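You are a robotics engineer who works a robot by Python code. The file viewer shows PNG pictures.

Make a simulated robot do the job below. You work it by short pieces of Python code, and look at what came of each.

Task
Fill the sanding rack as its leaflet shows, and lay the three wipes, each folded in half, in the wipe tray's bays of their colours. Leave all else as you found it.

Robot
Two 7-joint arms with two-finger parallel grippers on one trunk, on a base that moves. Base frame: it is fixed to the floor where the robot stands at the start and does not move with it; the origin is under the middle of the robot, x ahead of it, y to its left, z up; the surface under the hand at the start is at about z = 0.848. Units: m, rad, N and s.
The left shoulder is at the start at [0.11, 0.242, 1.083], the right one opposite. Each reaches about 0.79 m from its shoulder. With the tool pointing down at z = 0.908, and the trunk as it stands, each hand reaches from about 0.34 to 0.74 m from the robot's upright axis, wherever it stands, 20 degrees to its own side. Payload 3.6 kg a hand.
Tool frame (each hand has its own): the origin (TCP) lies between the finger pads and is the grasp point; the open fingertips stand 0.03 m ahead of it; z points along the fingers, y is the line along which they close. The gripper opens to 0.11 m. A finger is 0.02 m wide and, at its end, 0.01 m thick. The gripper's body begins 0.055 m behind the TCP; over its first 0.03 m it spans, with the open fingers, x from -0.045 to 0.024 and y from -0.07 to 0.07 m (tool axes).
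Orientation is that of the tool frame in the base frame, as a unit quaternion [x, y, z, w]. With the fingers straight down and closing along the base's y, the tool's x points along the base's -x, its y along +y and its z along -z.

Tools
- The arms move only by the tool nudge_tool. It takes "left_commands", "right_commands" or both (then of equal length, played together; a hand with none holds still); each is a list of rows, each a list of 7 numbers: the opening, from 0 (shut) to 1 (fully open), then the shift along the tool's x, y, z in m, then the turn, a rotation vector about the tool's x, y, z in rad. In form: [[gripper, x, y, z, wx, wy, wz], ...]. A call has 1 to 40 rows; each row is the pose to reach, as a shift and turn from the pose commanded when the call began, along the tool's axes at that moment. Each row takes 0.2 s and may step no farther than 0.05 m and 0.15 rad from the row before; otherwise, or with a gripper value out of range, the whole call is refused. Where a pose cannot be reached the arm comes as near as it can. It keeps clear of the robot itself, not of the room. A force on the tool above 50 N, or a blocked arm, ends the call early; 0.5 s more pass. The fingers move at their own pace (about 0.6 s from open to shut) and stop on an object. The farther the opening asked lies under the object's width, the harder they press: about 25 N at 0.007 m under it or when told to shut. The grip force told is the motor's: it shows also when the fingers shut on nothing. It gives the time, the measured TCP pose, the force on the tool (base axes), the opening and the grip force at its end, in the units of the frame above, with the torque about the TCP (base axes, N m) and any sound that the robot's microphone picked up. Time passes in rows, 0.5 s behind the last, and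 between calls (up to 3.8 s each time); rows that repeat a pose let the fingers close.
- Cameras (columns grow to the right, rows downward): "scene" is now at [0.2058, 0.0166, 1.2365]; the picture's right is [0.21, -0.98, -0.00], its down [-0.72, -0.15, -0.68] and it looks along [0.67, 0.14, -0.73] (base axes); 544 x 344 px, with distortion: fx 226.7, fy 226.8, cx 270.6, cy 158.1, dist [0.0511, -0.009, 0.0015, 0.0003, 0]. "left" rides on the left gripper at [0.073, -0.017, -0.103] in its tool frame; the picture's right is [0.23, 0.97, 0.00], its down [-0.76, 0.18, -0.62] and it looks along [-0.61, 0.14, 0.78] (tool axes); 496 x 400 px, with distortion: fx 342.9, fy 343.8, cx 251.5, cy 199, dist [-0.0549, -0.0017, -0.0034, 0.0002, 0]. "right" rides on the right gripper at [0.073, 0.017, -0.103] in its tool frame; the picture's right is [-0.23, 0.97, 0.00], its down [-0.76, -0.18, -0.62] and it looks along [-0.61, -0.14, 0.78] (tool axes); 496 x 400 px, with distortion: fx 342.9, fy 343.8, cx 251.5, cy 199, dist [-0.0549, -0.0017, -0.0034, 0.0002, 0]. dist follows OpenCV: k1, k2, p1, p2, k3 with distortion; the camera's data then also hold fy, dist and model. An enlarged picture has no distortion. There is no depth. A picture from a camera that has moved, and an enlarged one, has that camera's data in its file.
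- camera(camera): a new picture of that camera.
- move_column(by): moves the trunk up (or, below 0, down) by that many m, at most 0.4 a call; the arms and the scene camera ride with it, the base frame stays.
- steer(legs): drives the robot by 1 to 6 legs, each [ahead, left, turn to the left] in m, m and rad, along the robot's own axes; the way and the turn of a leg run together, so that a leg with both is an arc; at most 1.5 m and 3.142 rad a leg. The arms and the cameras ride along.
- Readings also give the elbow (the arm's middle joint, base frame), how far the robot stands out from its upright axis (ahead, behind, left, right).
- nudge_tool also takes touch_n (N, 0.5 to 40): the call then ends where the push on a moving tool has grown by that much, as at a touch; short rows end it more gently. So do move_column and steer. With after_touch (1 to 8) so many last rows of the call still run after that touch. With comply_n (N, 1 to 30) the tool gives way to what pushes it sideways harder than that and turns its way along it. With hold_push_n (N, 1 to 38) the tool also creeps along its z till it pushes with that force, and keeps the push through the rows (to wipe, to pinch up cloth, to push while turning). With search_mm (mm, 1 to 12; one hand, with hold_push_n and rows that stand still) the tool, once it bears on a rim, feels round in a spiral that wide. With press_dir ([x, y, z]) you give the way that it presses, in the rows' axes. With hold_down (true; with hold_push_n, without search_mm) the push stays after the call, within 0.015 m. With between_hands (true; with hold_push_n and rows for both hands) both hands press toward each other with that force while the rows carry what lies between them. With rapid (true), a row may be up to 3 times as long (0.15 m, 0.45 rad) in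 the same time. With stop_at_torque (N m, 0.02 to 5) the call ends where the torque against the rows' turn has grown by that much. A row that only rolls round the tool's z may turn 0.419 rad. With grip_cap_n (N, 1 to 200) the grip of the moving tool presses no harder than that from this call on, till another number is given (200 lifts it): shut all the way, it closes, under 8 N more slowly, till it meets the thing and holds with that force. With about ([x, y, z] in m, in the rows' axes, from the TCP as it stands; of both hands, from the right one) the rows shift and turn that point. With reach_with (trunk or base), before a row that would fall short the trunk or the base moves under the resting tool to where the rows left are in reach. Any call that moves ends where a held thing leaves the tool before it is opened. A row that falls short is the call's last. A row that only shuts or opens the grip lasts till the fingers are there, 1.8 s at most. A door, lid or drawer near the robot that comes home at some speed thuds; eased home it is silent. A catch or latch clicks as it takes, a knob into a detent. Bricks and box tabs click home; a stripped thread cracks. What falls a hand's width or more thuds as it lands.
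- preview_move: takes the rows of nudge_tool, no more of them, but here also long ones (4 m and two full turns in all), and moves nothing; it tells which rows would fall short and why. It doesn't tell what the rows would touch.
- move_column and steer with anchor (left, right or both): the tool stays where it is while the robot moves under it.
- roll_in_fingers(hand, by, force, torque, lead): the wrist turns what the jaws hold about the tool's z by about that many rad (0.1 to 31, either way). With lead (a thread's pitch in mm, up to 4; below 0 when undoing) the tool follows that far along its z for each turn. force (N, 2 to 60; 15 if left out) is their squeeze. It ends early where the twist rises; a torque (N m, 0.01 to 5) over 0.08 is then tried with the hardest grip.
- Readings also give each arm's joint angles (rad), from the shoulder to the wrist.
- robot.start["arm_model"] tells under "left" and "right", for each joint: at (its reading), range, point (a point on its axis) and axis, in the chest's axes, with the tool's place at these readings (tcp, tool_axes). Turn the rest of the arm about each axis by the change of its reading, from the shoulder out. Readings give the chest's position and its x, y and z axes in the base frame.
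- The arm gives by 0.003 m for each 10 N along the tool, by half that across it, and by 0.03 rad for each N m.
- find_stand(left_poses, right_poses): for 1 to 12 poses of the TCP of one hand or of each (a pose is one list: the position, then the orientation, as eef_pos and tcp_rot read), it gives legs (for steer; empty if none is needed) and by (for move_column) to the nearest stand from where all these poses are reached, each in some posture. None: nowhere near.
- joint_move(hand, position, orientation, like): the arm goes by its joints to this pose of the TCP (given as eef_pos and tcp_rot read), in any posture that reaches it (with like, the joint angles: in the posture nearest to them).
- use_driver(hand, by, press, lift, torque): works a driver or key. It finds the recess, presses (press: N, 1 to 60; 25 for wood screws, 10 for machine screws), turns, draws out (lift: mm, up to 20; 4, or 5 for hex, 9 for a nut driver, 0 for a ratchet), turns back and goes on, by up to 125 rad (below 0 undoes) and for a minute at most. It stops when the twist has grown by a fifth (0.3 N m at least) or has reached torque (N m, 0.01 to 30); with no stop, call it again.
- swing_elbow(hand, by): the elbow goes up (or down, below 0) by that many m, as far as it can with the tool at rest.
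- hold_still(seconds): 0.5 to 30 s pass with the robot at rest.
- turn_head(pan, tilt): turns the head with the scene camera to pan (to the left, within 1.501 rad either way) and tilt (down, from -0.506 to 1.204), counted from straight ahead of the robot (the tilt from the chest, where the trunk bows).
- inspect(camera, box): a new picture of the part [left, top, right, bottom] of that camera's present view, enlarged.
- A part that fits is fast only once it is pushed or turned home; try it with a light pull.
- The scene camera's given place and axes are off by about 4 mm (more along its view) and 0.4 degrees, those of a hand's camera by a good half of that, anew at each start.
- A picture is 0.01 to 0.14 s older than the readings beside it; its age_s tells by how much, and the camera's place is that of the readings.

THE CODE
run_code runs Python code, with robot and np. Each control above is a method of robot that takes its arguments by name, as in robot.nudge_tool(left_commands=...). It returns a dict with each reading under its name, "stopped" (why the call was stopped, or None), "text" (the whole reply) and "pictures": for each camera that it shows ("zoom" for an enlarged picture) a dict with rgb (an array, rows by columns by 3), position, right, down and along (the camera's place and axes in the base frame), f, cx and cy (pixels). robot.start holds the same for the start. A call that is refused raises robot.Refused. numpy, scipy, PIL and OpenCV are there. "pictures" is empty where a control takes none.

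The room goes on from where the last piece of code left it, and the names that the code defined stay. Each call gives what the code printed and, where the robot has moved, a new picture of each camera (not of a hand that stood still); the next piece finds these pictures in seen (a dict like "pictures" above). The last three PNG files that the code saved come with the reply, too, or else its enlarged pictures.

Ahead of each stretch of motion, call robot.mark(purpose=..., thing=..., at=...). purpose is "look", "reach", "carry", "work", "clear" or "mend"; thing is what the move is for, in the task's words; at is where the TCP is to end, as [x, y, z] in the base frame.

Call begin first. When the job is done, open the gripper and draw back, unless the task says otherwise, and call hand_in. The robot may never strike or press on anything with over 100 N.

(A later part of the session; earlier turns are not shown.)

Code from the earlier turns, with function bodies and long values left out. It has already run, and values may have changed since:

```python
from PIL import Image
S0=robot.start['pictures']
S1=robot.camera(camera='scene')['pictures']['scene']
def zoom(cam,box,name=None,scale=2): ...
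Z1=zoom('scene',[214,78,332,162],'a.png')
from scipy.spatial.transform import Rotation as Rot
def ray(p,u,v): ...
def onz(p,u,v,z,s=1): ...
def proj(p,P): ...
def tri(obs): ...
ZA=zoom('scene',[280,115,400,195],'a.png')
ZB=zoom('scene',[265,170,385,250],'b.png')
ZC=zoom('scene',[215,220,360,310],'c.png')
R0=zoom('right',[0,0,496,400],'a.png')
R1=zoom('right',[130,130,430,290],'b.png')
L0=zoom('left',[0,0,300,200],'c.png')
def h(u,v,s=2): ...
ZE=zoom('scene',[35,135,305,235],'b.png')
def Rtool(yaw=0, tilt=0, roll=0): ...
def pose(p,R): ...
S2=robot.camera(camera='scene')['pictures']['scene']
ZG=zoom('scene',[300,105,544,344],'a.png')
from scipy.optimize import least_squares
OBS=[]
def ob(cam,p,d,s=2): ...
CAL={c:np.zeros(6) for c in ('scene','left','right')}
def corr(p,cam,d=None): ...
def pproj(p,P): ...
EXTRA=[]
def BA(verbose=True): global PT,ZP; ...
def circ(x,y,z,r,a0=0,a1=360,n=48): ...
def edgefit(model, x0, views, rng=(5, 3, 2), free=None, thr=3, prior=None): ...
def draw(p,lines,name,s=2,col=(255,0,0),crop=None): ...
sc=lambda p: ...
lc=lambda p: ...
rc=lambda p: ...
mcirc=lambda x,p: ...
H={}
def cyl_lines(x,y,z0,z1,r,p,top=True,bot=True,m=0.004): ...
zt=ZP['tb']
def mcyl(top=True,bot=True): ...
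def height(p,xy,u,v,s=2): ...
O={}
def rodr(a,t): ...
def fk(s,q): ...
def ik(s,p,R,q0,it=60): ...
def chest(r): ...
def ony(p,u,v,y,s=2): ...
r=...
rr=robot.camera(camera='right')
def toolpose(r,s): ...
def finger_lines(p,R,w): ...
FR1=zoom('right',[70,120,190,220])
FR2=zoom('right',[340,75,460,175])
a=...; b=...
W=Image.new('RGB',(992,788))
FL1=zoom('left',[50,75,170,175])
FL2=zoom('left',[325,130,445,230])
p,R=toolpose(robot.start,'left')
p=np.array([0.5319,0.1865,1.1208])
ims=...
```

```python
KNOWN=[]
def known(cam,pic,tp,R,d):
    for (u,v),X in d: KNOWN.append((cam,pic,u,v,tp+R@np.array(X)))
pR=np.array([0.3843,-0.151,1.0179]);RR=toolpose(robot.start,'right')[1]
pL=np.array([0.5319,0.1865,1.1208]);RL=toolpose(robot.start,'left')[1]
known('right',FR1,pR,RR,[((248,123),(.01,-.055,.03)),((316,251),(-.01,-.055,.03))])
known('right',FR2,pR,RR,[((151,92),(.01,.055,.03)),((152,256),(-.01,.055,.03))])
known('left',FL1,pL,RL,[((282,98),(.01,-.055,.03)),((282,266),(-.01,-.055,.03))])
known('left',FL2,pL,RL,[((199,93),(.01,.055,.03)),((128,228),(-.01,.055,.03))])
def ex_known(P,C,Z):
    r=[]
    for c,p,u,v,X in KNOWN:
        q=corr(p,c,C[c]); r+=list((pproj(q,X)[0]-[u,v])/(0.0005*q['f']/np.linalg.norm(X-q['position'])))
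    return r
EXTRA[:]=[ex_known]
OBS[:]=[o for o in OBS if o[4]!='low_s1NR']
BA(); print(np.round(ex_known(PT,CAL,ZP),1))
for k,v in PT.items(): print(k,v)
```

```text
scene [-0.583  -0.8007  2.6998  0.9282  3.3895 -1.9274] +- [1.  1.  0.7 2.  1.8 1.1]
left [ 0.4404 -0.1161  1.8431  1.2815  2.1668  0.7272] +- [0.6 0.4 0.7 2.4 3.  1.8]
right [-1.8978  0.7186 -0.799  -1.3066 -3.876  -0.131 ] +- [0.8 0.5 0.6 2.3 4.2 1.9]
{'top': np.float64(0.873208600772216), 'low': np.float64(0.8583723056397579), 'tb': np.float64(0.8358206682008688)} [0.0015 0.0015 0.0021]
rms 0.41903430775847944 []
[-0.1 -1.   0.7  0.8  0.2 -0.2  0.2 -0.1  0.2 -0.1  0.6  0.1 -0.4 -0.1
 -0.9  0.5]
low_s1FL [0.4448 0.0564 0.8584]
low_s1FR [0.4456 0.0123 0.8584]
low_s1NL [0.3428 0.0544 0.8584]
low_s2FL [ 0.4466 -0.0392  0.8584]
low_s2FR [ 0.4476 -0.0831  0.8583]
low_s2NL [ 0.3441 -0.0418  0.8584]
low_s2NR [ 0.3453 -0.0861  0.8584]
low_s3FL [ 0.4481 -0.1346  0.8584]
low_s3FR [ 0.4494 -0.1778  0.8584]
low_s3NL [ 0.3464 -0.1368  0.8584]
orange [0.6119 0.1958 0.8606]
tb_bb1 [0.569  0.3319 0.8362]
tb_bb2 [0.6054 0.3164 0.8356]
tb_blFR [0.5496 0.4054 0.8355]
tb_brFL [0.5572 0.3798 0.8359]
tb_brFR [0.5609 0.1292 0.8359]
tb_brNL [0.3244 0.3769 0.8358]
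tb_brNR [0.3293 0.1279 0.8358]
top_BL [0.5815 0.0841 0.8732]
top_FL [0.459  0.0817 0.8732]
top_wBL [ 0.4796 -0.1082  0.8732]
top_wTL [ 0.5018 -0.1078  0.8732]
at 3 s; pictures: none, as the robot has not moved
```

```python
def boxl(lo,hi):
    c=np.array([[x,y,z] for x in (lo[0],hi[0]) for y in (lo[1],hi[1]) for z in (lo[2],hi[2])])
    return [c[[0,1,3,2,0]],c[[4,5,7,6,4]]]+[c[[i,i+4]] for i in range(4)]
def gboxes(side,w):
    cy=0.017 if side=='right' else -0.017
    B=[]
    for s in (-1,1):
        for t,z0,z1 in ((0.01,0.004,0.03),(0.017,-0.055,0.004)):
            ys=sorted([s*w/2,s*(w/2+t)]);B.append(([-.01,ys[0],z0],[.01,ys[1],z1]))
    B+=[([-.045,-.07,-.085],[.024,.07,-.055]),([-.045,-.06,-.135],[.042,.06,-.085]),([.055,cy-.028,-.14],[.105,cy+.028,-.085])]
    return B
ls=[]
for side,p,R in (('right',pR,RR),('left',pL,RL)):
    for b in gboxes(side,0.11): ls+=[l@R.T+p for l in boxl(*b)]
draw(sc(S1),ls,'a.png')
```

```text
at 3 s; pictures: a.png
```

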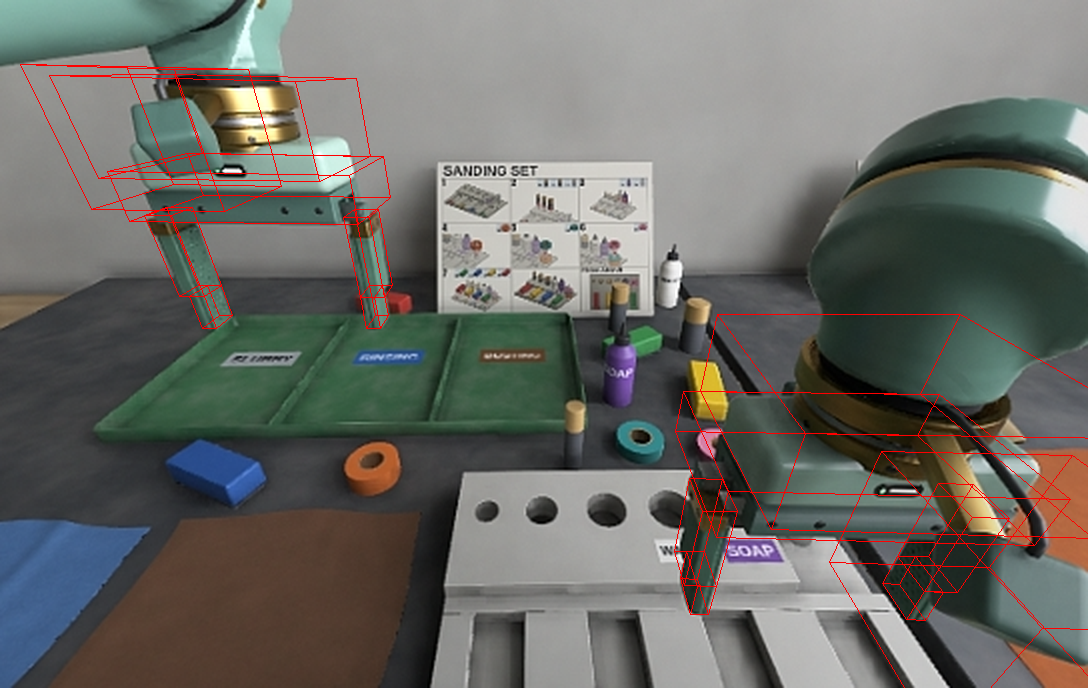

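```python
ST=dict(robot.start); ST.update(right_eef_pos=list(pR),left_eef_pos=list(pL))
CMD={'right':(pR.copy(),Rtool()),'left':(pL.copy(),Rtool())}; GR={'right':1.0,'left':1.0}
def upd(r,resync=()):
    for k,v in r.items():
        if k not in('pictures','text'): ST[k]=v
    for s in CMD:
        p,R=toolpose(ST,s)
        if s in resync or np.linalg.norm(p-CMD[s][0])>0.003 or Rot.from_matrix(R.T@CMD[s][1]).magnitude()>0.015: CMD[s]=(p,R)
    return r
def ytilt(R):
    z=R[:,2];y=R[:,1]; return np.round([np.degrees(np.arctan2(-y[0],y[1])),np.degrees(np.arccos(-z[2]))],1)
def show(r,sides=('right',)):
    print('t',r.get('t'),'stopped:',r.get('stopped'))
    for s in sides:
        print(' ',s,r[s+'_eef_pos'],'cmd',CMD[s][0],'yaw/tilt',ytilt(toolpose(r,s)[1]),'F',r[s+'_force'],'T',r[s+'_ft_torque'],'w',r[s+'_grip_width'],'gf',r[s+'_grip_force'],'q',r[s+'_joint angles'])
    std=('t','stopped','text','pictures','trunk travel left (down, up)','robot x, y, heading','stands out','chest position','chest axes','head pan, tilt')
    for k,v in r.items():
        if k not in std and not any(k==a+'_'+b for a in('left','right') for b in('eef_pos','tcp_rot','force','ft_torque','grip_width','grip_force','joint angles','elbow')): print('  *',k,v)
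def dense(W,blend=0.04,n=60):
    # W: list of (p,R,g); returns arrays with rounded corners
    P=[np.array(w[0],float) for w in W];Rs=[Rot.from_matrix(w[1]) for w in W];G=[w[2] for w in W]
    S=np.linspace(0,len(W)-1,n*(len(W)-1)+1);out=[]
    def lin(s):
        i=min(int(s),len(W)-2);f=s-i
        return P[i]+(P[i+1]-P[i])*f,Rs[i]*Rot.from_rotvec((Rs[i].inv()*Rs[i+1]).as_rotvec()*f),G[i]+(G[i+1]-G[i])*f
    Ln=[max(np.linalg.norm(P[i+1]-P[i]),1e-6) for i in range(len(W)-1)]
    for s in S:
        p,R,g=lin(s);k=int(round(s))
        if 0<k<len(W)-1:
            b=W[k][3] if len(W[k])>3 else blend
            a0=min(0.5,b/Ln[k-1]);a1=min(0.5,b/Ln[k])
            if b>0 and -a0<s-k<a1:
                u=0.5+0.5*(s-k)/(a0 if s<k else a1)
                p=(1-u)**2*lin(k-a0)[0]+2*u*(1-u)*P[k]+u*u*lin(k+a1)[0]
        out.append((p,R,g))
    return out
def timed(D,v=0.042,w=0.13,n=None,ease=(1.5,2.5)):
    ds=np.array([max(np.linalg.norm(b[0]-a[0])/v,(a[1].inv()*b[1]).magnitude()/w,abs(b[2]-a[2])/0.35,1e-6) for a,b in zip(D,D[1:])])
    s=np.r_[0,np.cumsum(ds)];L=s[-1];ta,tb=ease
    N=n or int(np.ceil(L+(ta+tb)/2)); t=np.linspace(0,N,N*20+1)
    sp=np.minimum(1,np.minimum(t/ta,(N-t)/tb))+1e-6;c=np.r_[0,np.cumsum((sp[1:]+sp[:-1])/2)];c*=L/c[-1]
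    out=[]
    for x in np.interp(c[20::20],s,np.arange(len(s))):
        i=min(int(x),len(D)-2);f=x-i;a,b=D[i],D[i+1]
        out.append((a[0]+(b[0]-a[0])*f,(a[1]*Rot.from_rotvec((a[1].inv()*b[1]).as_rotvec()*f)).as_matrix(),a[2]+(b[2]-a[2])*f))
    return out
def plan(side,W,start=None,blend=0.04,**k):
    s0=start or (*CMD[side],GR[side]);WW=[s0]
    for w in W:
        w=list(w)+[None]*(3-len(w))
        for i in range(3):
            if w[i] is None: w[i]=WW[-1][i]
        WW.append(tuple(w))
    return timed(dense(WW,blend),**k)
def rows(side,T):
    p0,R0=CMD[side]
    return [[float(np.clip(g,0,1))]+[float(x) for x in R0.T@(np.array(p)-p0)]+[float(x) for x in Rot.from_matrix(R0.T@R).as_rotvec()] for p,R,g in T]
def run(T,quiet=False,**kw):
    # T: {side: timed list}
    N=max(len(t) for t in T.values());T={s:t+[t[-1]]*(N-len(t)) for s,t in T.items()}
    for i in range(0,N,40):
        r=robot.nudge_tool(**{s+'_commands':rows(s,t[i:i+40]) for s,t in T.items()},**kw)
        for s,t in T.items():
            e=t[i:i+40][-1];CMD[s]=(np.array(e[0]),e[1]);GR[s]=e[2]
        upd(r,resync=tuple(T) if (r['stopped'] or 'hold_push_n' in kw or 'comply_n' in kw) else ())
        if r['stopped']:break
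    if not quiet: show(r,tuple(T))
    return r
def prev(T):
    r=robot.preview_move(**{s+'_commands':rows(s,t[:40]) for s,t in T.items()});print('preview:',r['text']);return r
g=lambda w:w/0.11
robot.mark(purpose='look',thing='sanding rack',at=list(pR))
upd(robot.turn_head(pan=-0.15,tilt=0.7))
tgt=np.array([0.628,-0.040,0.975])
T={'right':plan('right',[([0.56,-0.07,1.01],Rtool(),g(0.06)),(tgt,Rtool(),g(0.05))],blend=0.08)}
print(len(T['right']));prev(T)
robot.mark(purpose='reach',thing='thin dowel',at=[0.628,-0.04,0.912])
r=run(T)
```

```text
9
preview: every row is in reach
t 7.7 stopped: None
  right [0.6258, -0.0383, 0.9754] cmd [ 0.628 -0.04   0.975] yaw/tilt [-0.1  0.3] F [0.6, 0.3, -0.1] T [0.0, 0.01, 0.03] w 0.0502 gf 0.1 q [2.084, 0.066, -1.784, 0.935, -1.866, 1.92, -2.918]
  * right joints allow a turn about the tool's z of [6.283, 0.0]
at 8 s; pictures: scene, right
```

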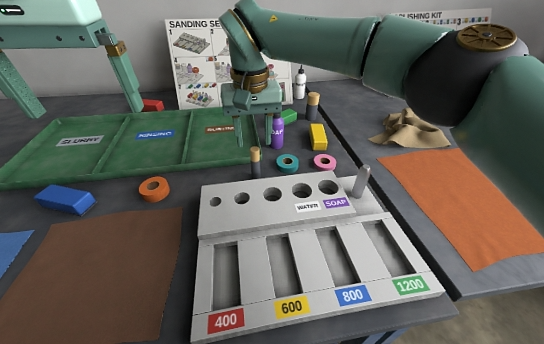

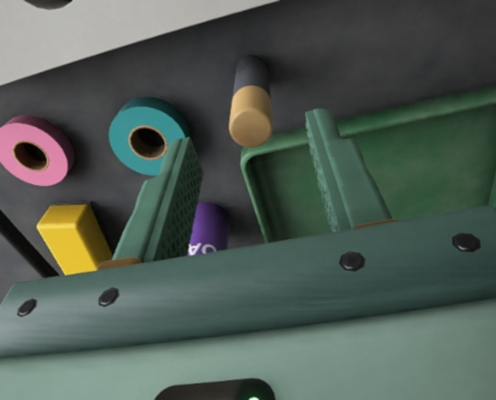

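```python
p,R=toolpose(ST,'right');print(R.T@(seen['right']['position']-p))
ZJ=zoom('scene',[270,135,400,225],'a.png')
ZK=zoom('scene',[185,175,455,344],'b.png')
R2=zoom('right',[0,30,340,300],'c.png')
ZL=zoom('scene',[215,85,345,180])
R3=zoom('right',[170,40,350,180])
```

```text
[ 0.0732  0.0172 -0.1036]
at 8 s; pictures: a.png, b.png, c.png
```

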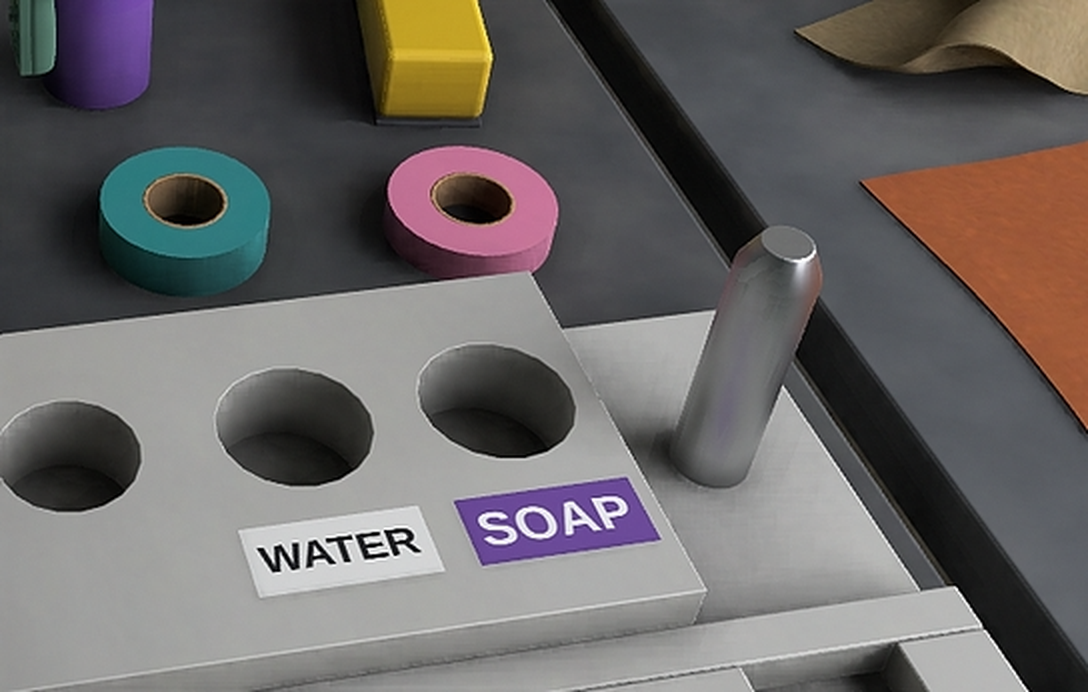

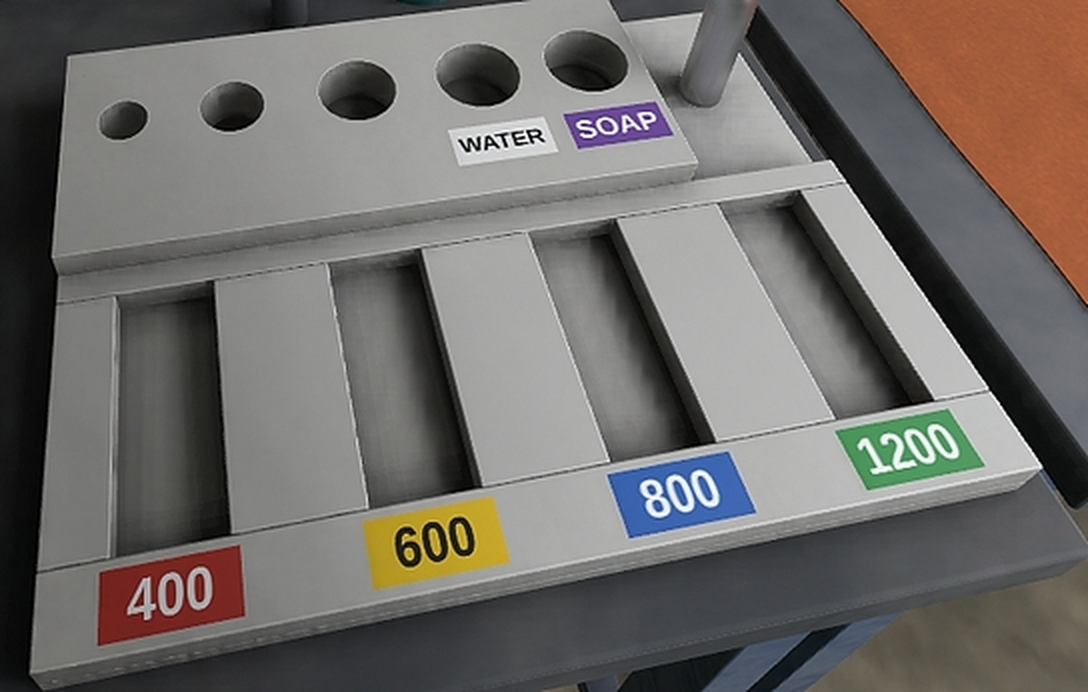

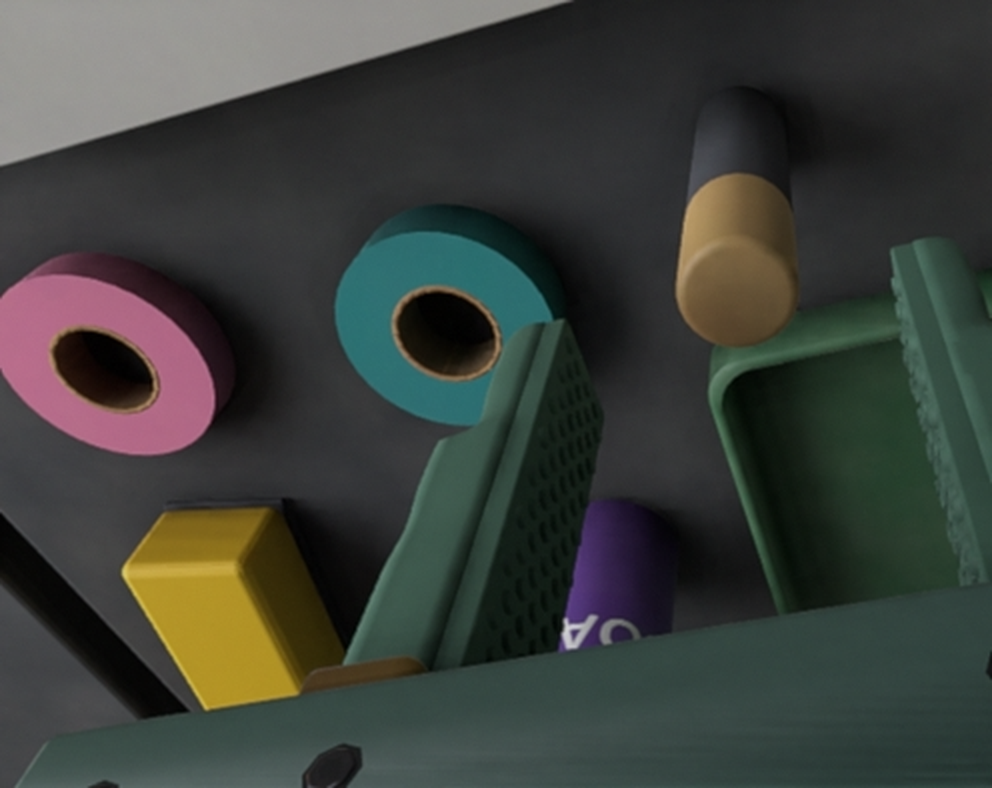

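```python
MNT={'right':np.array([0.073,0.017,-0.103]),'left':np.array([0.073,-0.017,-0.103])}
def mountR(s):
    k=1 if s=='right' else -1
    rt=np.array([-0.2261*k,0.9741,0]);al=np.array([-0.6066,-0.1408*k,0.7825]);al-=rt*(al@rt);rt/=np.linalg.norm(rt);al/=np.linalg.norm(al)
    return np.stack([rt,np.cross(al,rt),al],1)
def camtool(pic,s):
    M=np.stack([pic['right'],pic['down'],pic['along']],1);U,_,Vt=np.linalg.svd(M);R=U@Vt@mountR(s).T
    return pic['position']-R@MNT[s],R
def fkb(r,s):
    cp,cR=chest(r);p,R,P,A=fk(s,r[s+'_joint angles']);return cp+cR@p,cR@R
for r_,pic,s in ((robot.start,S0['right'],'right'),(robot.start,S0['left'],'left'),(ST,seen['right'],'right')):
    a=toolpose(r_,s);b=camtool(pic,s);c=fkb(r_,s)
    print(s,'read',a[0],'cam',b[0],'fk',c[0],'rot cam-read',Rot.from_matrix(b[1]@a[1].T).as_rotvec(),'fk-read',Rot.from_matrix(c[1]@a[1].T).as_rotvec())
print(ST['chest position'],ST['chest axes'],ST['robot x, y, heading'],ST['trunk travel left (down, up)'])
SS=[S0['scene'],S1,S2,seen['scene']]
def hres(x):
    r=[]
    for p in SS:
        f=np.cross([0,0,1],p['right']); r+=list(x[:3]+x[3]*p['along']+x[4]*p['down']+x[5]*f+x[6]*p['right']-p['position'])
    return r
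s=least_squares(hres,np.zeros(7));print(s.x,s.fun)
```

```text
right read [ 0.3843 -0.1507  1.0175] cam [ 0.3833 -0.148   1.0184] fk [ 0.3827 -0.1502  1.0192] rot cam-read [-0.0001 -0.001   0.    ] fk-read [-0.0009 -0.0016  0.0001]
left read [0.5321 0.1868 1.1204] cam [0.5307 0.1877 1.1194] fk [0.5308 0.1864 1.1216] rot cam-read [-0.0004 -0.0026  0.0019] fk-read [-0.0006 -0.0024  0.001 ]
right read [ 0.6258 -0.0383  0.9754] cam [ 0.6254 -0.0381  0.9759] fk [ 0.6254 -0.0389  0.9766] rot cam-read [ 0.0004  0.0018 -0.0015] fk-read [ 0.0011  0.003  -0.0008]
[0.0908, -0.0008, 1.0873] [[0.9679, 0.0, -0.2515], [0.0, 1.0, 0.0], [0.2515, 0.0, 0.9679]] [-0.0031, -0.0031, -0.001] [-0.2, 0.563]
[ 0.1272 -0.0003  1.286   0.091  -0.0253 -0.0001 -0.0003] [ 0.0001 -0.      0.      0.      0.      0.     -0.     -0.     -0.
 -0.     -0.     -0.    ]
at 8 s; pictures: none, as the robot has not moved
```

```python
KNOWN.clear()
known('right',FR1,*camtool(FR1,'right'),[((248,123),(.01,-.055,.03)),((316,251),(-.01,-.055,.03))])
known('right',FR2,*camtool(FR2,'right'),[((151,92),(.01,.055,.03)),((152,256),(-.01,.055,.03))])
known('left',FL1,*camtool(FL1,'left'),[((282,98),(.01,-.055,.03)),((282,266),(-.01,-.055,.03))])
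known('left',FL2,*camtool(FL2,'left'),[((199,93),(.01,.055,.03)),((128,228),(-.01,.055,.03))])
ob('scene',ZJ,dict(top_BR=(530,271),top_FR=(707,590),top_wTL=(238,530),top_wBL=(259,598),top_wTR=(420,505),top_wBR=(444,571),top_sTL=(454,499),top_sTR=(627,477),top_sBL=(481,565),top_sBR=(660,540),tb_y1=(376,125),tb_y2=(481,126),low_s4FL=(743,668)))
ob('right',R1,dict(top_FR=(213,276),top_wTR=(477,341),top_wBR=(458,278),top_sTL=(439,347),top_sTR=(274,380),top_sBL=(422,287),top_sBR=(250,323),low_s4FL=(180,209)))
ob('right',R0,dict(low_s4NR=(180,109),low_s4NL=(280,79),low_s3NR=(407,43),low_FR=(73,45)))
ob('right',R2,dict(tb_y1=(289,498),tb_y2=(167,502)))
ob('scene',ZK,dict(top_BL=(68,57),top_FL=(52,259),top_FR=(698,164),low_s1FL=(118,295),low_s1FR=(214,281),low_s2FL=(328,264),low_s2FR=(420,250),low_s3FL=(528,233),low_s3FR=(615,219),low_s4FL=(719,204),low_s4FR=(801,191),
  low_s1NL=(111,557),low_s1NR=(231,535),low_s2NL=(368,508),low_s2NR=(482,486),low_s3NL=(610,461),low_s3NR=(716,441),low_s4NL=(834,418),low_s4NR=(933,400),low_FR=(1042,468),low_FL=(31,673)))
# circle centres as shared points
def cc(cam,pic,name,guess):
    q=corr(pic,cam);x,e=edgefit(mcirc,guess,[q],free=[0,1,3]);u,v=pproj(q,x[:3])[0];OBS.append((cam,pic,u,v,name));return x,e
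for pic,cam,ks in ((ZC,'scene','h1 h2 h3'),(ZG,'scene','h1 h2 h3 h4'),(ZJ,'scene','h3 h4 h5'),(R1,'right','h3 h4 h5'),(L0,'left','h1')):
    for k in ks.split():
        c=H[k].copy();c[2]=ZP['top'];print(k,cc(cam,pic,'top_'+k,c))
for pic,cam,k,uv,hh in ((ZJ,'scene','teal',(186,201),.019),(ZJ,'scene','pink',(473,199),.015),(ZB,'scene','teal',(505,420),.019),(R2,'right','teal',(448,333),.019),(R2,'right','pink',(105,369),.015)):
    c=onz(corr(pic,cam),*uv,ZP['tb']+hh,2);print(k,cc(cam,pic,k,[*c,0.014]))
BA(); print(np.round(ex_known(PT,CAL,ZP),1))
for k,v in PT.items(): print(k,v)
```

```text
h1 (array([0.5323, 0.0532, 0.8732, 0.0122]), 0.21961020155336)
h2 (array([ 0.5334, -0.0018,  0.8732,  0.0162]), 0.23759539891950188)
h3 (array([ 0.5346, -0.0669,  0.8732,  0.0202]), 0.12488757934211123)
h1 (array([0.5322, 0.0536, 0.8732, 0.0121]), 0.030933979393879513)
h2 (array([ 0.5331, -0.0014,  0.8732,  0.0161]), 0.22266519706675797)
h3 (array([ 0.5345, -0.0667,  0.8732,  0.0201]), 0.0029770358036913767)
h4 (array([ 0.5359, -0.1318,  0.8732,  0.0221]), 0.008536154638546322)
h3 (array([ 0.5337, -0.0667,  0.8732,  0.0201]), 0.020393532337988785)
h4 (array([ 0.535 , -0.1317,  0.8732,  0.0221]), 0.2017638680826026)
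h5 (array([ 0.5362, -0.1918,  0.8732,  0.0222]), 0.20112387833001744)
h3 (array([ 0.5338, -0.0675,  0.8732,  0.0199]), 0.23987400060923564)
h4 (array([ 0.5351, -0.1322,  0.8732,  0.0218]), 0.22095486387147498)
h5 (array([ 0.5363, -0.1919,  0.8732,  0.0218]), 0.21651213212105502)
h1 (array([0.5322, 0.0534, 0.8732, 0.0123]), 0.20380411557424)
teal (array([ 0.6562, -0.1268,  0.8548,  0.0129]), 0.18874394742708034)
pink (array([ 0.6466, -0.2269,  0.8508,  0.0129]), 0.08029676689710304)
teal (array([ 0.6573, -0.1267,  0.8548,  0.0134]), 0.3271006517758348)
teal (array([ 0.6565, -0.129 ,  0.8548,  0.0128]), 0.2119015562337382)
pink (array([ 0.6469, -0.2288,  0.8508,  0.0128]), 0.05880570748723804)
scene [-1.7608 -1.3619  1.5724  0.9915  2.6869 -2.3176] +- [0.8 0.9 0.5 1.7 1.7 0.9]
left [ 1.3822 -1.3578  0.9502  1.5265  3.4563 -0.5837] +- [0.7 0.5 0.8 2.4 3.1 1.7]
right [ 0.1635  0.1231 -3.8334 -2.126  -4.9849  1.4167] +- [0.7 0.5 0.8 2.4 3.  1.6]
{'top': np.float64(0.8756799205844988), 'low': np.float64(0.8619659727621224), 'tb': np.float64(0.8396943236400763)} [0.001  0.0011 0.0014]
rms 0.5162876574616521 [('scene', 'top_wBL', array([-0.5, -2. ]))]
[ 1.9 -1.   2.6  0.5  0.1 -0.1  0.1 -0.4  1.3 -0.   1.7 -0.1 -0.8 -0.4
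 -1.1  0.1]
low_FL [0.3104 0.0795 0.862 ]
low_FR [ 0.3178 -0.2976  0.8619]
low_s1FL [0.4427 0.0571 0.8619]
low_s1FR [0.4434 0.0137 0.862 ]
low_s1NL [0.3406 0.055  0.862 ]
low_s1NR [0.3411 0.0118 0.862 ]
low_s2FL [ 0.4443 -0.0376  0.8619]
low_s2FR [ 0.4454 -0.081   0.8619]
low_s2NL [ 0.3423 -0.0396  0.862 ]
low_s2NR [ 0.3433 -0.0837  0.862 ]
low_s3FL [ 0.4457 -0.1322  0.862 ]
low_s3FR [ 0.4469 -0.1753  0.862 ]
low_s3NL [ 0.3446 -0.1343  0.862 ]
low_s3NR [ 0.3456 -0.1776  0.862 ]
low_s4FL [ 0.4478 -0.2271  0.862 ]
low_s4FR [ 0.4486 -0.2707  0.862 ]
low_s4NL [ 0.3465 -0.2283  0.862 ]
low_s4NR [ 0.3473 -0.2715  0.862 ]
orange [0.6088 0.1962 0.864 ]
pink [ 0.6438 -0.2241  0.855 ]
tb_bb1 [0.5657 0.3311 0.8401]
tb_bb2 [0.6019 0.3157 0.8396]
tb_blFR [0.5464 0.4041 0.8392]
tb_brFL [0.554  0.3787 0.8396]
tb_brFR [0.5583 0.1302 0.8392]
tb_brNL [0.3222 0.3757 0.8397]
tb_brNR [0.3272 0.1284 0.8397]
tb_y1 [ 0.7066 -0.21    0.8395]
tb_y2 [ 0.6982 -0.2483  0.8409]
teal [ 0.6534 -0.1247  0.859 ]
top_BL [0.5791 0.0854 0.8756]
top_BR [ 0.5849 -0.2185  0.8757]
top_FL [0.4571 0.0828 0.8757]
top_FR [ 0.4626 -0.2204  0.8757]
top_h1 [0.5303 0.0548 0.8757]
top_h2 [ 0.5314 -0.0003  0.8757]
top_h3 [ 0.5325 -0.0652  0.8756]
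top_h4 [ 0.5335 -0.1299  0.8757]
top_h5 [ 0.5347 -0.1897  0.8757]
top_sBL [ 0.4792 -0.1657  0.8757]
top_sBR [ 0.4801 -0.2154  0.8757]
top_sTL [ 0.501  -0.1657  0.8757]
top_sTR [ 0.5017 -0.2152  0.8757]
top_wBL [ 0.4778 -0.1061  0.8757]
top_wBR [ 0.4786 -0.1556  0.8757]
top_wTL [ 0.4999 -0.1058  0.8757]
top_wTR [ 0.5007 -0.1554  0.8757]
at 8 s; pictures: none, as the robot has not moved
```

```python
OBS[:]=[o for o in OBS if not(o[4]=='top_wBL' and o[1] is ZC)]
def resid():
    for c,p,u,v,k in OBS:
        if c!='scene':
            q=corr(p,c);d=np.linalg.norm(PT[k]-q['position'])/q['f']*1000
            print(c,k,((pproj(q,PT[k])[0]-[u,v])*d).round(1),end='; ')
    print()
EXTRA[:]=[]
BA();resid()
def fres():
    out=[]
    for c,p,u,v,X in KNOWN:
        q=corr(p,c); out.append((pproj(q,X)[0]-[u,v])*np.linalg.norm(X-q['position'])/q['f']*1000)
    return np.array(out).round(1)
print(fres().tolist(),PT['top_h1'],PT['top_h5'])
def setk(hw,hx,tz):
    KNOWN.clear()
    known('right',FR1,*camtool(FR1,'right'),[((248,123),(hx,-hw,tz)),((316,251),(-hx,-hw,tz))])
    known('right',FR2,*camtool(FR2,'right'),[((151,92),(hx,hw,tz)),((152,256),(-hx,hw,tz))])
    known('left',FL1,*camtool(FL1,'left'),[((282,98),(hx,-hw,tz)),((282,266),(-hx,-hw,tz))])
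    known('left',FL2,*camtool(FL2,'left'),[((199,93),(hx,hw,tz)),((128,228),(-hx,hw,tz))])
EXTRA[:]=[ex_known]
setk(0.0557,0.01,0.03);BA();resid();print(fres().tolist(),PT['top_h1'],PT['top_h5'])
```

```text
scene [-1.1457 -1.8908  0.464   2.5154  3.5853 -0.4945] +- [0.9 1.  0.8 1.8 1.8 1. ]
left [ 0.8833 -0.2747 -2.2092  0.5883  1.4109  0.3509] +- [1.1 1.  1.6 2.1 2.4 1.9]
right [-1.2812  1.0338 -5.8915 -2.1559 -2.7773  2.7279] +- [1.1 1.  1.5 2.9 3.1 2. ]
{'top': np.float64(0.8781403871281541), 'low': np.float64(0.8638398022676275), 'tb': np.float64(0.8421433984840685)} [0.0019 0.0021 0.0018]
rms 0.4310587679567163 []
left top_BL [-0.2 -0.1]; left tb_brFR [ 0.1 -0.1]; left orange [ 0. -0.]; left tb_brFL [0. 0.]; left tb_blFR [ 0.1 -0. ]; left tb_bb1 [0.  0.1]; left tb_bb2 [ 0. -0.]; right top_wTL [-0.3  0.1]; right top_wBL [-0.1 -0.3]; right low_s2FR [ 0.3 -0.2]; right low_s3FL [-0.2 -0.3]; right low_s3FR [0.1 0.1]; right low_s3NL [ 0.  -0.1]; right low_s2FR [-0.1  0.5]; right low_s1FR [-0.3  0.3]; right low_s3FL [-0.   0.5]; right low_s3FR [0.3 0.7]; right top_FR [-0.2 -0.1]; right top_wTR [-0.7 -0. ]; right top_wBR [0.1 0.1]; right top_sTL [0.  0.3]; right top_sTR [-0.1  0.1]; right top_sBL [ 0.1 -0. ]; right top_sBR [-0.  -0.1]; right low_s4FL [-0.6 -0.2]; right low_s4NR [-0.3 -0. ]; right low_s4NL [0.2 0.2]; right low_s3NR [-0.2 -0.1]; right low_FR [-0.  -0.5]; right tb_y1 [-0.3  0.1]; right tb_y2 [0.1 0.1]; right top_h3 [0.3 0.2]; right top_h4 [0.3 0.1]; right top_h5 [0.2 0.2]; left top_h1 [0.1 0.1]; right teal [ 0.7 -0.4]; right pink [ 0.1 -0.2]; 
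[[2.8, -1.1], [3.0, -0.5], [0.4, -0.4], [0.4, -0.9], [2.9, -0.3], [3.1, -0.7], [-0.7, -1.2], [-0.7, -1.2]] [0.5295 0.0537 0.8782] [ 0.5336 -0.1902  0.8781]
scene [-1.8147 -1.5492  1.0199  1.3039  2.6533 -2.1705] +- [0.8 0.9 0.5 1.7 1.6 0.9]
left [ 1.5474 -1.1255 -0.3195  1.8992  2.763  -0.2893] +- [0.6 0.5 0.7 2.6 2.8 1.6]
right [ 0.3564  0.2555 -4.9655 -2.2246 -4.7067  1.3364] +- [0.6 0.5 0.7 2.4 2.9 1.6]
{'top': np.float64(0.8770600183767945), 'low': np.float64(0.8633789400603267), 'tb': np.float64(0.8407408782465555)} [0.0009 0.001  0.0014]
rms 0.4900219717593796 [('scene', 'top_wBL', array([-0.5, -1.9]))]
left top_BL [-0.6 -0.1]; left tb_brFR [-0.1 -0. ]; left orange [-0.1  0. ]; left tb_brFL [ 0.2 -0. ]; left tb_blFR [ 0.3 -0. ]; left tb_bb1 [0.1 0.1]; left tb_bb2 [ 0.1 -0. ]; right top_wTL [-0.5  0.2]; right top_wBL [-0.2 -0.2]; right low_s2FR [ 0.3 -0.2]; right low_s3FL [-0.2 -0.3]; right low_s3FR [0.  0.1]; right low_s3NL [-0.2 -0.2]; right low_s2FR [-0.1  0.5]; right low_s1FR [-0.   0.1]; right low_s3FL [-0.1  0.4]; right low_s3FR [0.2 0.7]; right top_FR [-0.3  0. ]; right top_wTR [-0.8  0.1]; right top_wBR [0.1 0.1]; right top_sTL [-0.   0.4]; right top_sTR [-0.2  0.1]; right top_sBL [0. 0.]; right top_sBR [-0.1 -0.1]; right low_s4FL [-0.7 -0.1]; right low_s4NR [-0.5  0.1]; right low_s4NL [0.  0.2]; right low_s3NR [-0.4 -0.1]; right low_FR [-0.2 -0.4]; right tb_y1 [-0.1 -0.1]; right tb_y2 [ 0.3 -0. ]; right top_h3 [0.3 0.3]; right top_h4 [0.2 0.2]; right top_h5 [0.2 0.2]; left top_h1 [-0.3  0.1]; right teal [ 0.8 -0.5]; right pink [ 0.2 -0.3]; 
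[[0.4, -0.3], [0.7, 0.3], [0.1, -0.0], [0.1, -0.3], [0.3, 0.1], [0.5, -0.1], [-0.2, -0.1], [-0.3, 0.0]] [0.5294 0.0547 0.877 ] [ 0.5338 -0.1892  0.8771]
at 8 s; pictures: none, as the robot has not moved
```

```python
OBS[:]=[o for o in OBS if not(o[4]=='top_wBL' and o[1] is ZG)]
EXTRA[:]=[ex_known,lambda P,C,Z:[(Z['tb']-0.8402)/0.001,(Z['low']-0.863)/0.001,(Z['top']-0.8775)/0.001]]
BA()
zt=0.840
for k in H: H[k]=np.r_[PT['top_'+k],H[k][3]]; print(k,H[k])
def refit(k,views,top=True,free=(0,1,2,3),bot=True):
    x=O[k].copy();x[4]=zt
    x,e=edgefit(mcyl(top,bot),x,views,free=list(free),rng=(10,6,4,2));print(k,x,round(e,2));return x
def reinit(k,p,b):
    c=onz(p,*b,zt,2);O[k][:2]=c[:2]
reinit('small',sc(ZB),(213,535));reinit('mid',sc(ZA),(279,420));reinit('big',sc(ZA),(592,507));reinit('soap',sc(ZB),(405,255));reinit('water',sc(ZA),(491,315))
O['small']=refit('small',[sc(ZB)]);refit('small',[sc(ZL)]);refit('small',[rc(R3)]);O['small']=refit('small',[sc(ZB),sc(ZL),rc(R3),lc(L0)])
O['mid']=refit('mid',[sc(ZA)]);O['big']=refit('big',[sc(ZA)]);O['soap']=refit('soap',[sc(ZB)],False,(0,1,2));O['water']=refit('water',[sc(ZA)],False,(0,1,2))
c=onz(sc(ZJ),710,459,0.848,2);print(c,height(sc(ZJ),c,789,243),height(sc(ZJ),c,778,280))
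post,e=edgefit(lambda x,p:cyl_lines(x[0],x[1],0.848,0.91,x[2],p,False),[c[0],c[1],0.011],[sc(ZJ),rc(R1)]);print('post',post,e)
print(tri([(sc(ZJ),*h(789,243)),(sc(ZK),*h(703,84))]))
draw(rc(R3),mcyl()(O['small'],rc(R3)),'a.png');draw(sc(ZJ),cyl_lines(post[0],post[1],0.848,0.91,post[2],sc(ZJ))+[circ(*x) for x in H.values()],'b.png')
print(camtool(R3,'right'))
```

```text
scene [-1.9297 -1.459   1.0307  1.3661  2.7599 -2.2126] +- [0.8 0.9 0.5 1.6 1.6 0.9]
left [ 1.547  -1.1469 -0.3025  1.7698  2.7949 -0.0919] +- [0.6 0.5 0.6 2.4 2.8 1.6]
right [ 0.3272  0.272  -4.9334 -2.0305 -4.4196  1.2986] +- [0.6 0.5 0.5 2.3 2.8 1.6]
{'top': np.float64(0.8770261602557026), 'low': np.float64(0.8632503380756884), 'tb': np.float64(0.8404242484250125)} [0.0007 0.0007 0.0008]
rms 0.47806297235270917 []
h1 [0.5294 0.0548 0.877  0.0122]
h2 [ 0.5304 -0.0002  0.877   0.0161]
h3 [ 0.5316 -0.0649  0.877   0.0201]
h4 [ 0.5326 -0.1295  0.877   0.0218]
h5 [ 0.5338 -0.1891  0.877   0.0218]
small [ 0.6256 -0.0381  0.0109  0.0892  0.84  ] 0.21
small [ 0.6243 -0.0376  0.0109  0.0902  0.84  ] 0.24
code15:3: RuntimeWarning: invalid value encountered in arccos
  c=p['position']; d=np.array([c[0]-x,c[1]-y]); D=np.linalg.norm(d); a=np.degrees(np.arctan2(d[1],d[0])); b=np.degrees(np.arccos(min(r/D,1)))
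small [ 0.6262 -0.0393  0.011   0.0882  0.84  ] 0.29
small [ 0.6241 -0.0382  0.0109  0.0904  0.84  ] 0.68
mid [ 0.9569 -0.141   0.015   0.0883  0.84  ] 0.2
big [ 0.8895 -0.2578  0.0189  0.0885  0.84  ] 0.23
soap [ 0.7525 -0.1108  0.0211  0.075   0.84  ] 0.25
water [ 1.0653 -0.2595  0.0212  0.0802  0.84  ] 0.24
[ 0.5264 -0.258   0.848 ] 0.9348137964212342 0.9215653851648403
post [ 0.5264 -0.2575  0.0114] 0.24999883833053999
(array([ 0.2142, -0.0113,  1.2472]), [np.float64(6.148322328046143e-16), np.float64(8.416914487619138e-16)])
(array([ 0.6254, -0.0381,  0.9759]), array([[-1.    ,  0.0035, -0.0038],
       [ 0.0035,  1.    , -0.0036],
       [ 0.0038, -0.0036, -1.    ]]))
at 8 s; pictures: a.png, b.png
```

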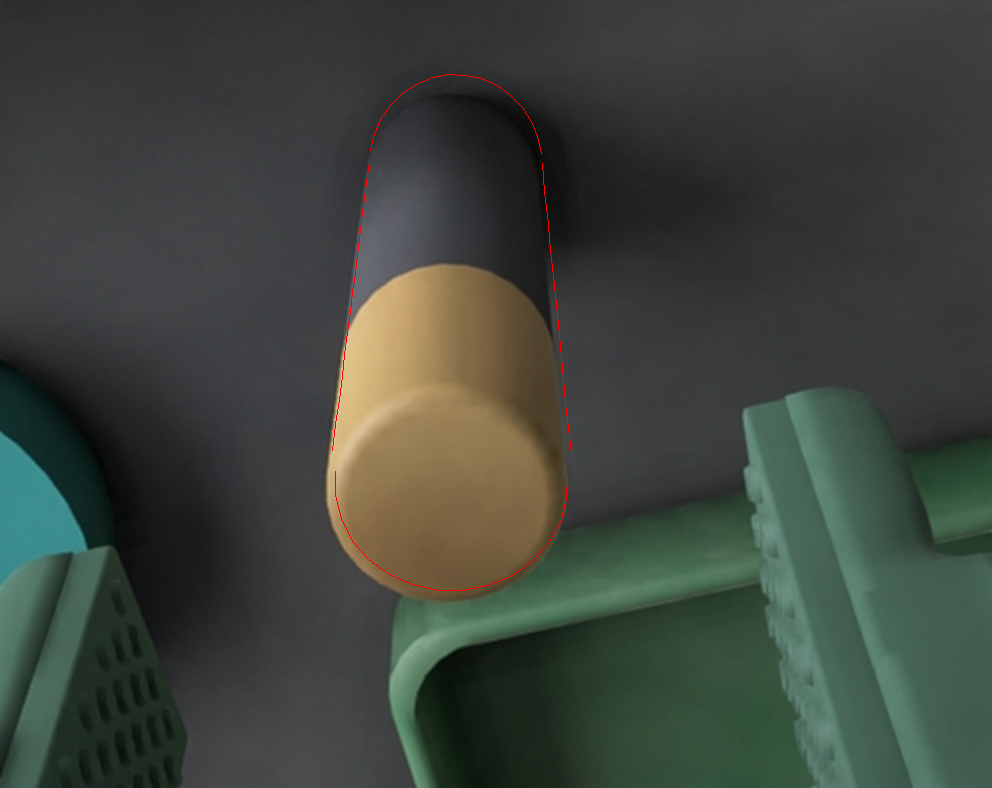

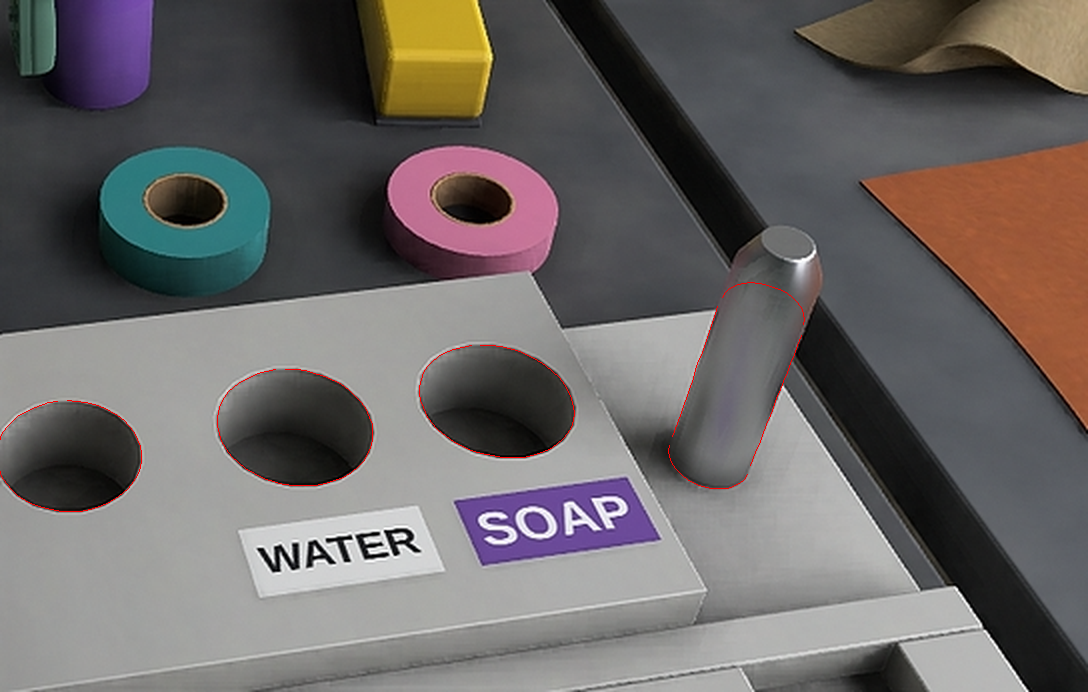

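```python
TRUE={s:CMD[s] for s in CMD}
def upd(r,resync=()):
    for k,v in r.items():
        if k not in('pictures','text'): ST[k]=v
    for s in CMD:
        pic=r.get('pictures',{}).get(s) or robot.camera(camera=s)['pictures'][s]
        p,R=camtool(pic,s);TRUE[s]=(p,R)
        CMD[s]=(p,R if (s in resync or Rot.from_matrix(R.T@CMD[s][1]).magnitude()>0.018) else CMD[s][1])
    return r
upd({})
def grip(T,gv,n=1): return T+[(T[-1][0],T[-1][1],gv)]*n
T={'right':grip(plan('right',[([0.6258,-0.039,0.915],Rtool(),g(0.04))],v=0.03),0.0)}
r=run(T)
R4=zoom('right',[170,40,350,200],'a.png')
```

```text
t 9.6 stopped: None
  right [0.6277, -0.0387, 0.9141] cmd [ 0.6278 -0.0379  0.9156] yaw/tilt [-0.1  0.3] F [0.5, -0.7, 1.1] T [0.0, 0.0, 0.04] w 0.0209 gf 25.3 q [1.974, 0.091, -1.785, 0.988, -1.89, 1.792, -2.827]
  * right joints allow a turn about the tool's z of [6.109, -0.175]
at 10 s; pictures: scene, right, a.png
```

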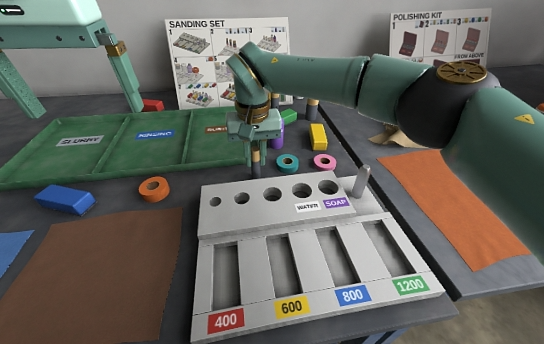

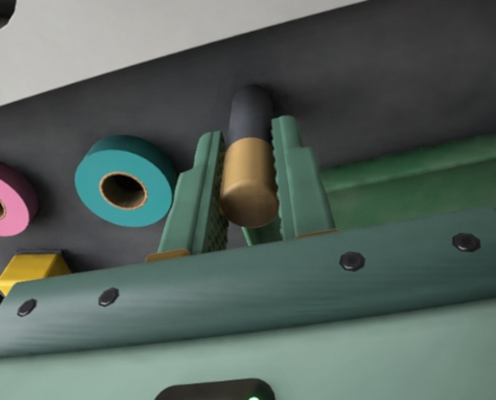

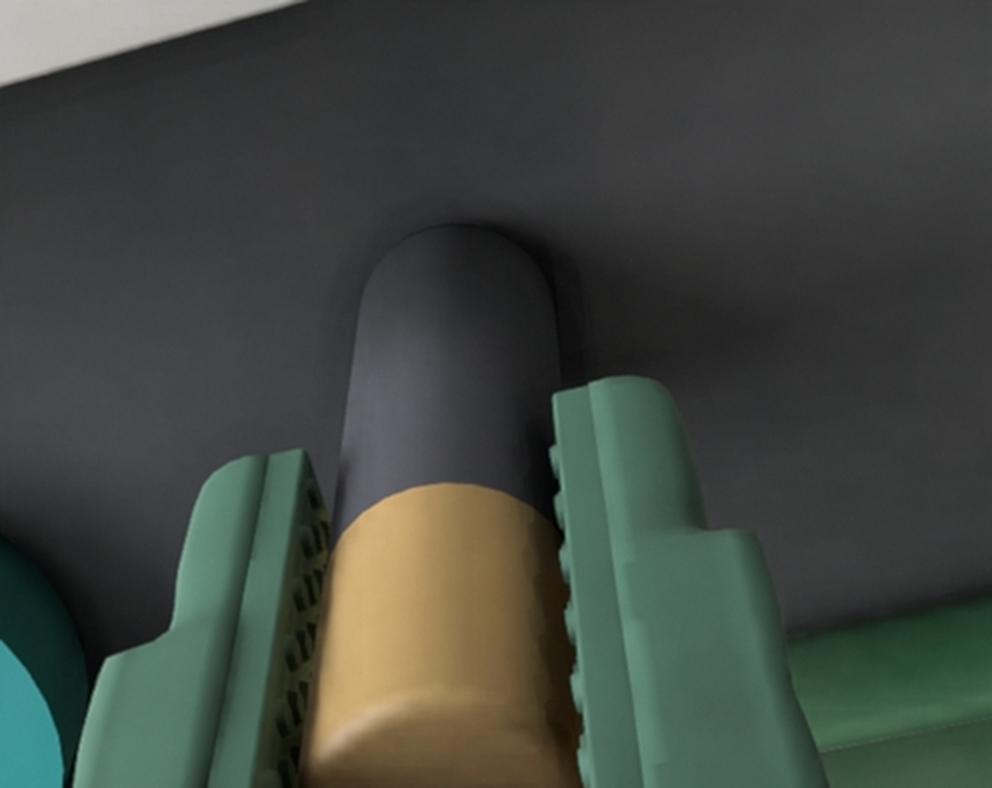

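```python
def upd(r,resync=()):
    for k,v in r.items():
        if k not in('pictures','text'): ST[k]=v
    for s in CMD:
        pic=r.get('pictures',{}).get(s) or robot.camera(camera=s)['pictures'][s]
        p,R=camtool(pic,s);TRUE[s]=(p,R)
        if s in resync or np.linalg.norm(p-CMD[s][0])>0.005 or Rot.from_matrix(R.T@CMD[s][1]).magnitude()>0.02: CMD[s]=(p,R)
def show(r,sides=('right',)):
    print('t',r.get('t'),'stopped:',r.get('stopped'))
    for s in sides:
        print(' ',s,TRUE[s][0],'err mm',((TRUE[s][0]-CMD[s][0])*1000).round(1),'rot',(1000*Rot.from_matrix(TRUE[s][1]@CMD[s][1].T).as_rotvec()).round(0),'yaw/tilt',ytilt(TRUE[s][1]),'F',r[s+'_force'],'T',r[s+'_ft_torque'],'w',r[s+'_grip_width'],'gf',r[s+'_grip_force'],'q',r[s+'_joint angles'])
    std=('t','stopped','text','pictures','trunk travel left (down, up)','robot x, y, heading','stands out','chest position','chest axes','head pan, tilt')
    for k,v in r.items():
        if k not in std and not any(k==a+'_'+b for a in('left','right') for b in('eef_pos','tcp_rot','force','ft_torque','grip_width','grip_force','joint angles','elbow')): print('  *',k,v)
CMD['right']=(np.array([0.6276,-0.0381,0.9152]),Rtool())
hov=np.array([0.5311,0.0558,0.9595])
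T={'right':plan('right',[([0.6276,-0.0381,0.98],Rtool(5),0,0.03),([0.5311,0.0558,0.98],Rtool(30),0,0.02),(hov,Rtool(30),0)],v=0.035),
   'left':plan('left',[([0.42,0.36,1.10],Rtool(),1.0)])}
print({s:len(t) for s,t in T.items()})
N=len(T['right']);T['left']+=[T['left'][-1]]*(N-len(T['left']))
prev(T)
robot.mark(purpose='carry',thing='thin dowel',at=[0.531,0.056,0.924])
r=run(T)
u,v=proj(sc(seen['scene']),H['h1'][:3])[0]
ZM=zoom('scene',[u-45,v-40,u+45,v+17],'a.png');R5=zoom('right',[170,30,350,190],'b.png')
```

```text
{'right': 8, 'left': 7}
preview: left hand would fall short: row 4, 6, 7, 8 (row 4: joint 5 at its end (1 is at the shoulder); short by 0.03 m and 0.017 rad; another posture of the arm reaches the last pose; with reach_with the robot looks for a place from which the rows are in reach)
t 11.6 stopped: None
  right [0.5871 0.0011 0.9814] err mm [0. 0. 0.] rot [-0. -0. -0.] yaw/tilt [15.6  0.2] F [0.2, 0.2, -1.2] T [0.02, -0.03, 0.0] w 0.0209 gf 24.7 q [2.115, 0.052, -1.759, 1.1, -1.841, 1.89, -3.002]
  left [0.483  0.2686 1.112 ] err mm [0. 0. 0.] rot [ 0.  0. -0.] yaw/tilt [0.6 0.5] F [-0.3, -0.4, 0.0] T [-0.01, 0.0, 0.02] w 0.1101 gf 0.1 q [2.656, 0.848, -1.979, 1.738, 2.859, -2.135, 1.567]
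  * left hand out of reach, approached as far as the arm can row 4 (row 4: joint 5 at its end (1 is at the shoulder); short by 0.039 m and 0.017 rad)
  * left joints allow a turn about the tool's z of [4.538, -1.571]
  * right joints allow a turn about the tool's z of [6.283, 0.0]
at 12 s; pictures: scene, right, left, a.png, b.png
```

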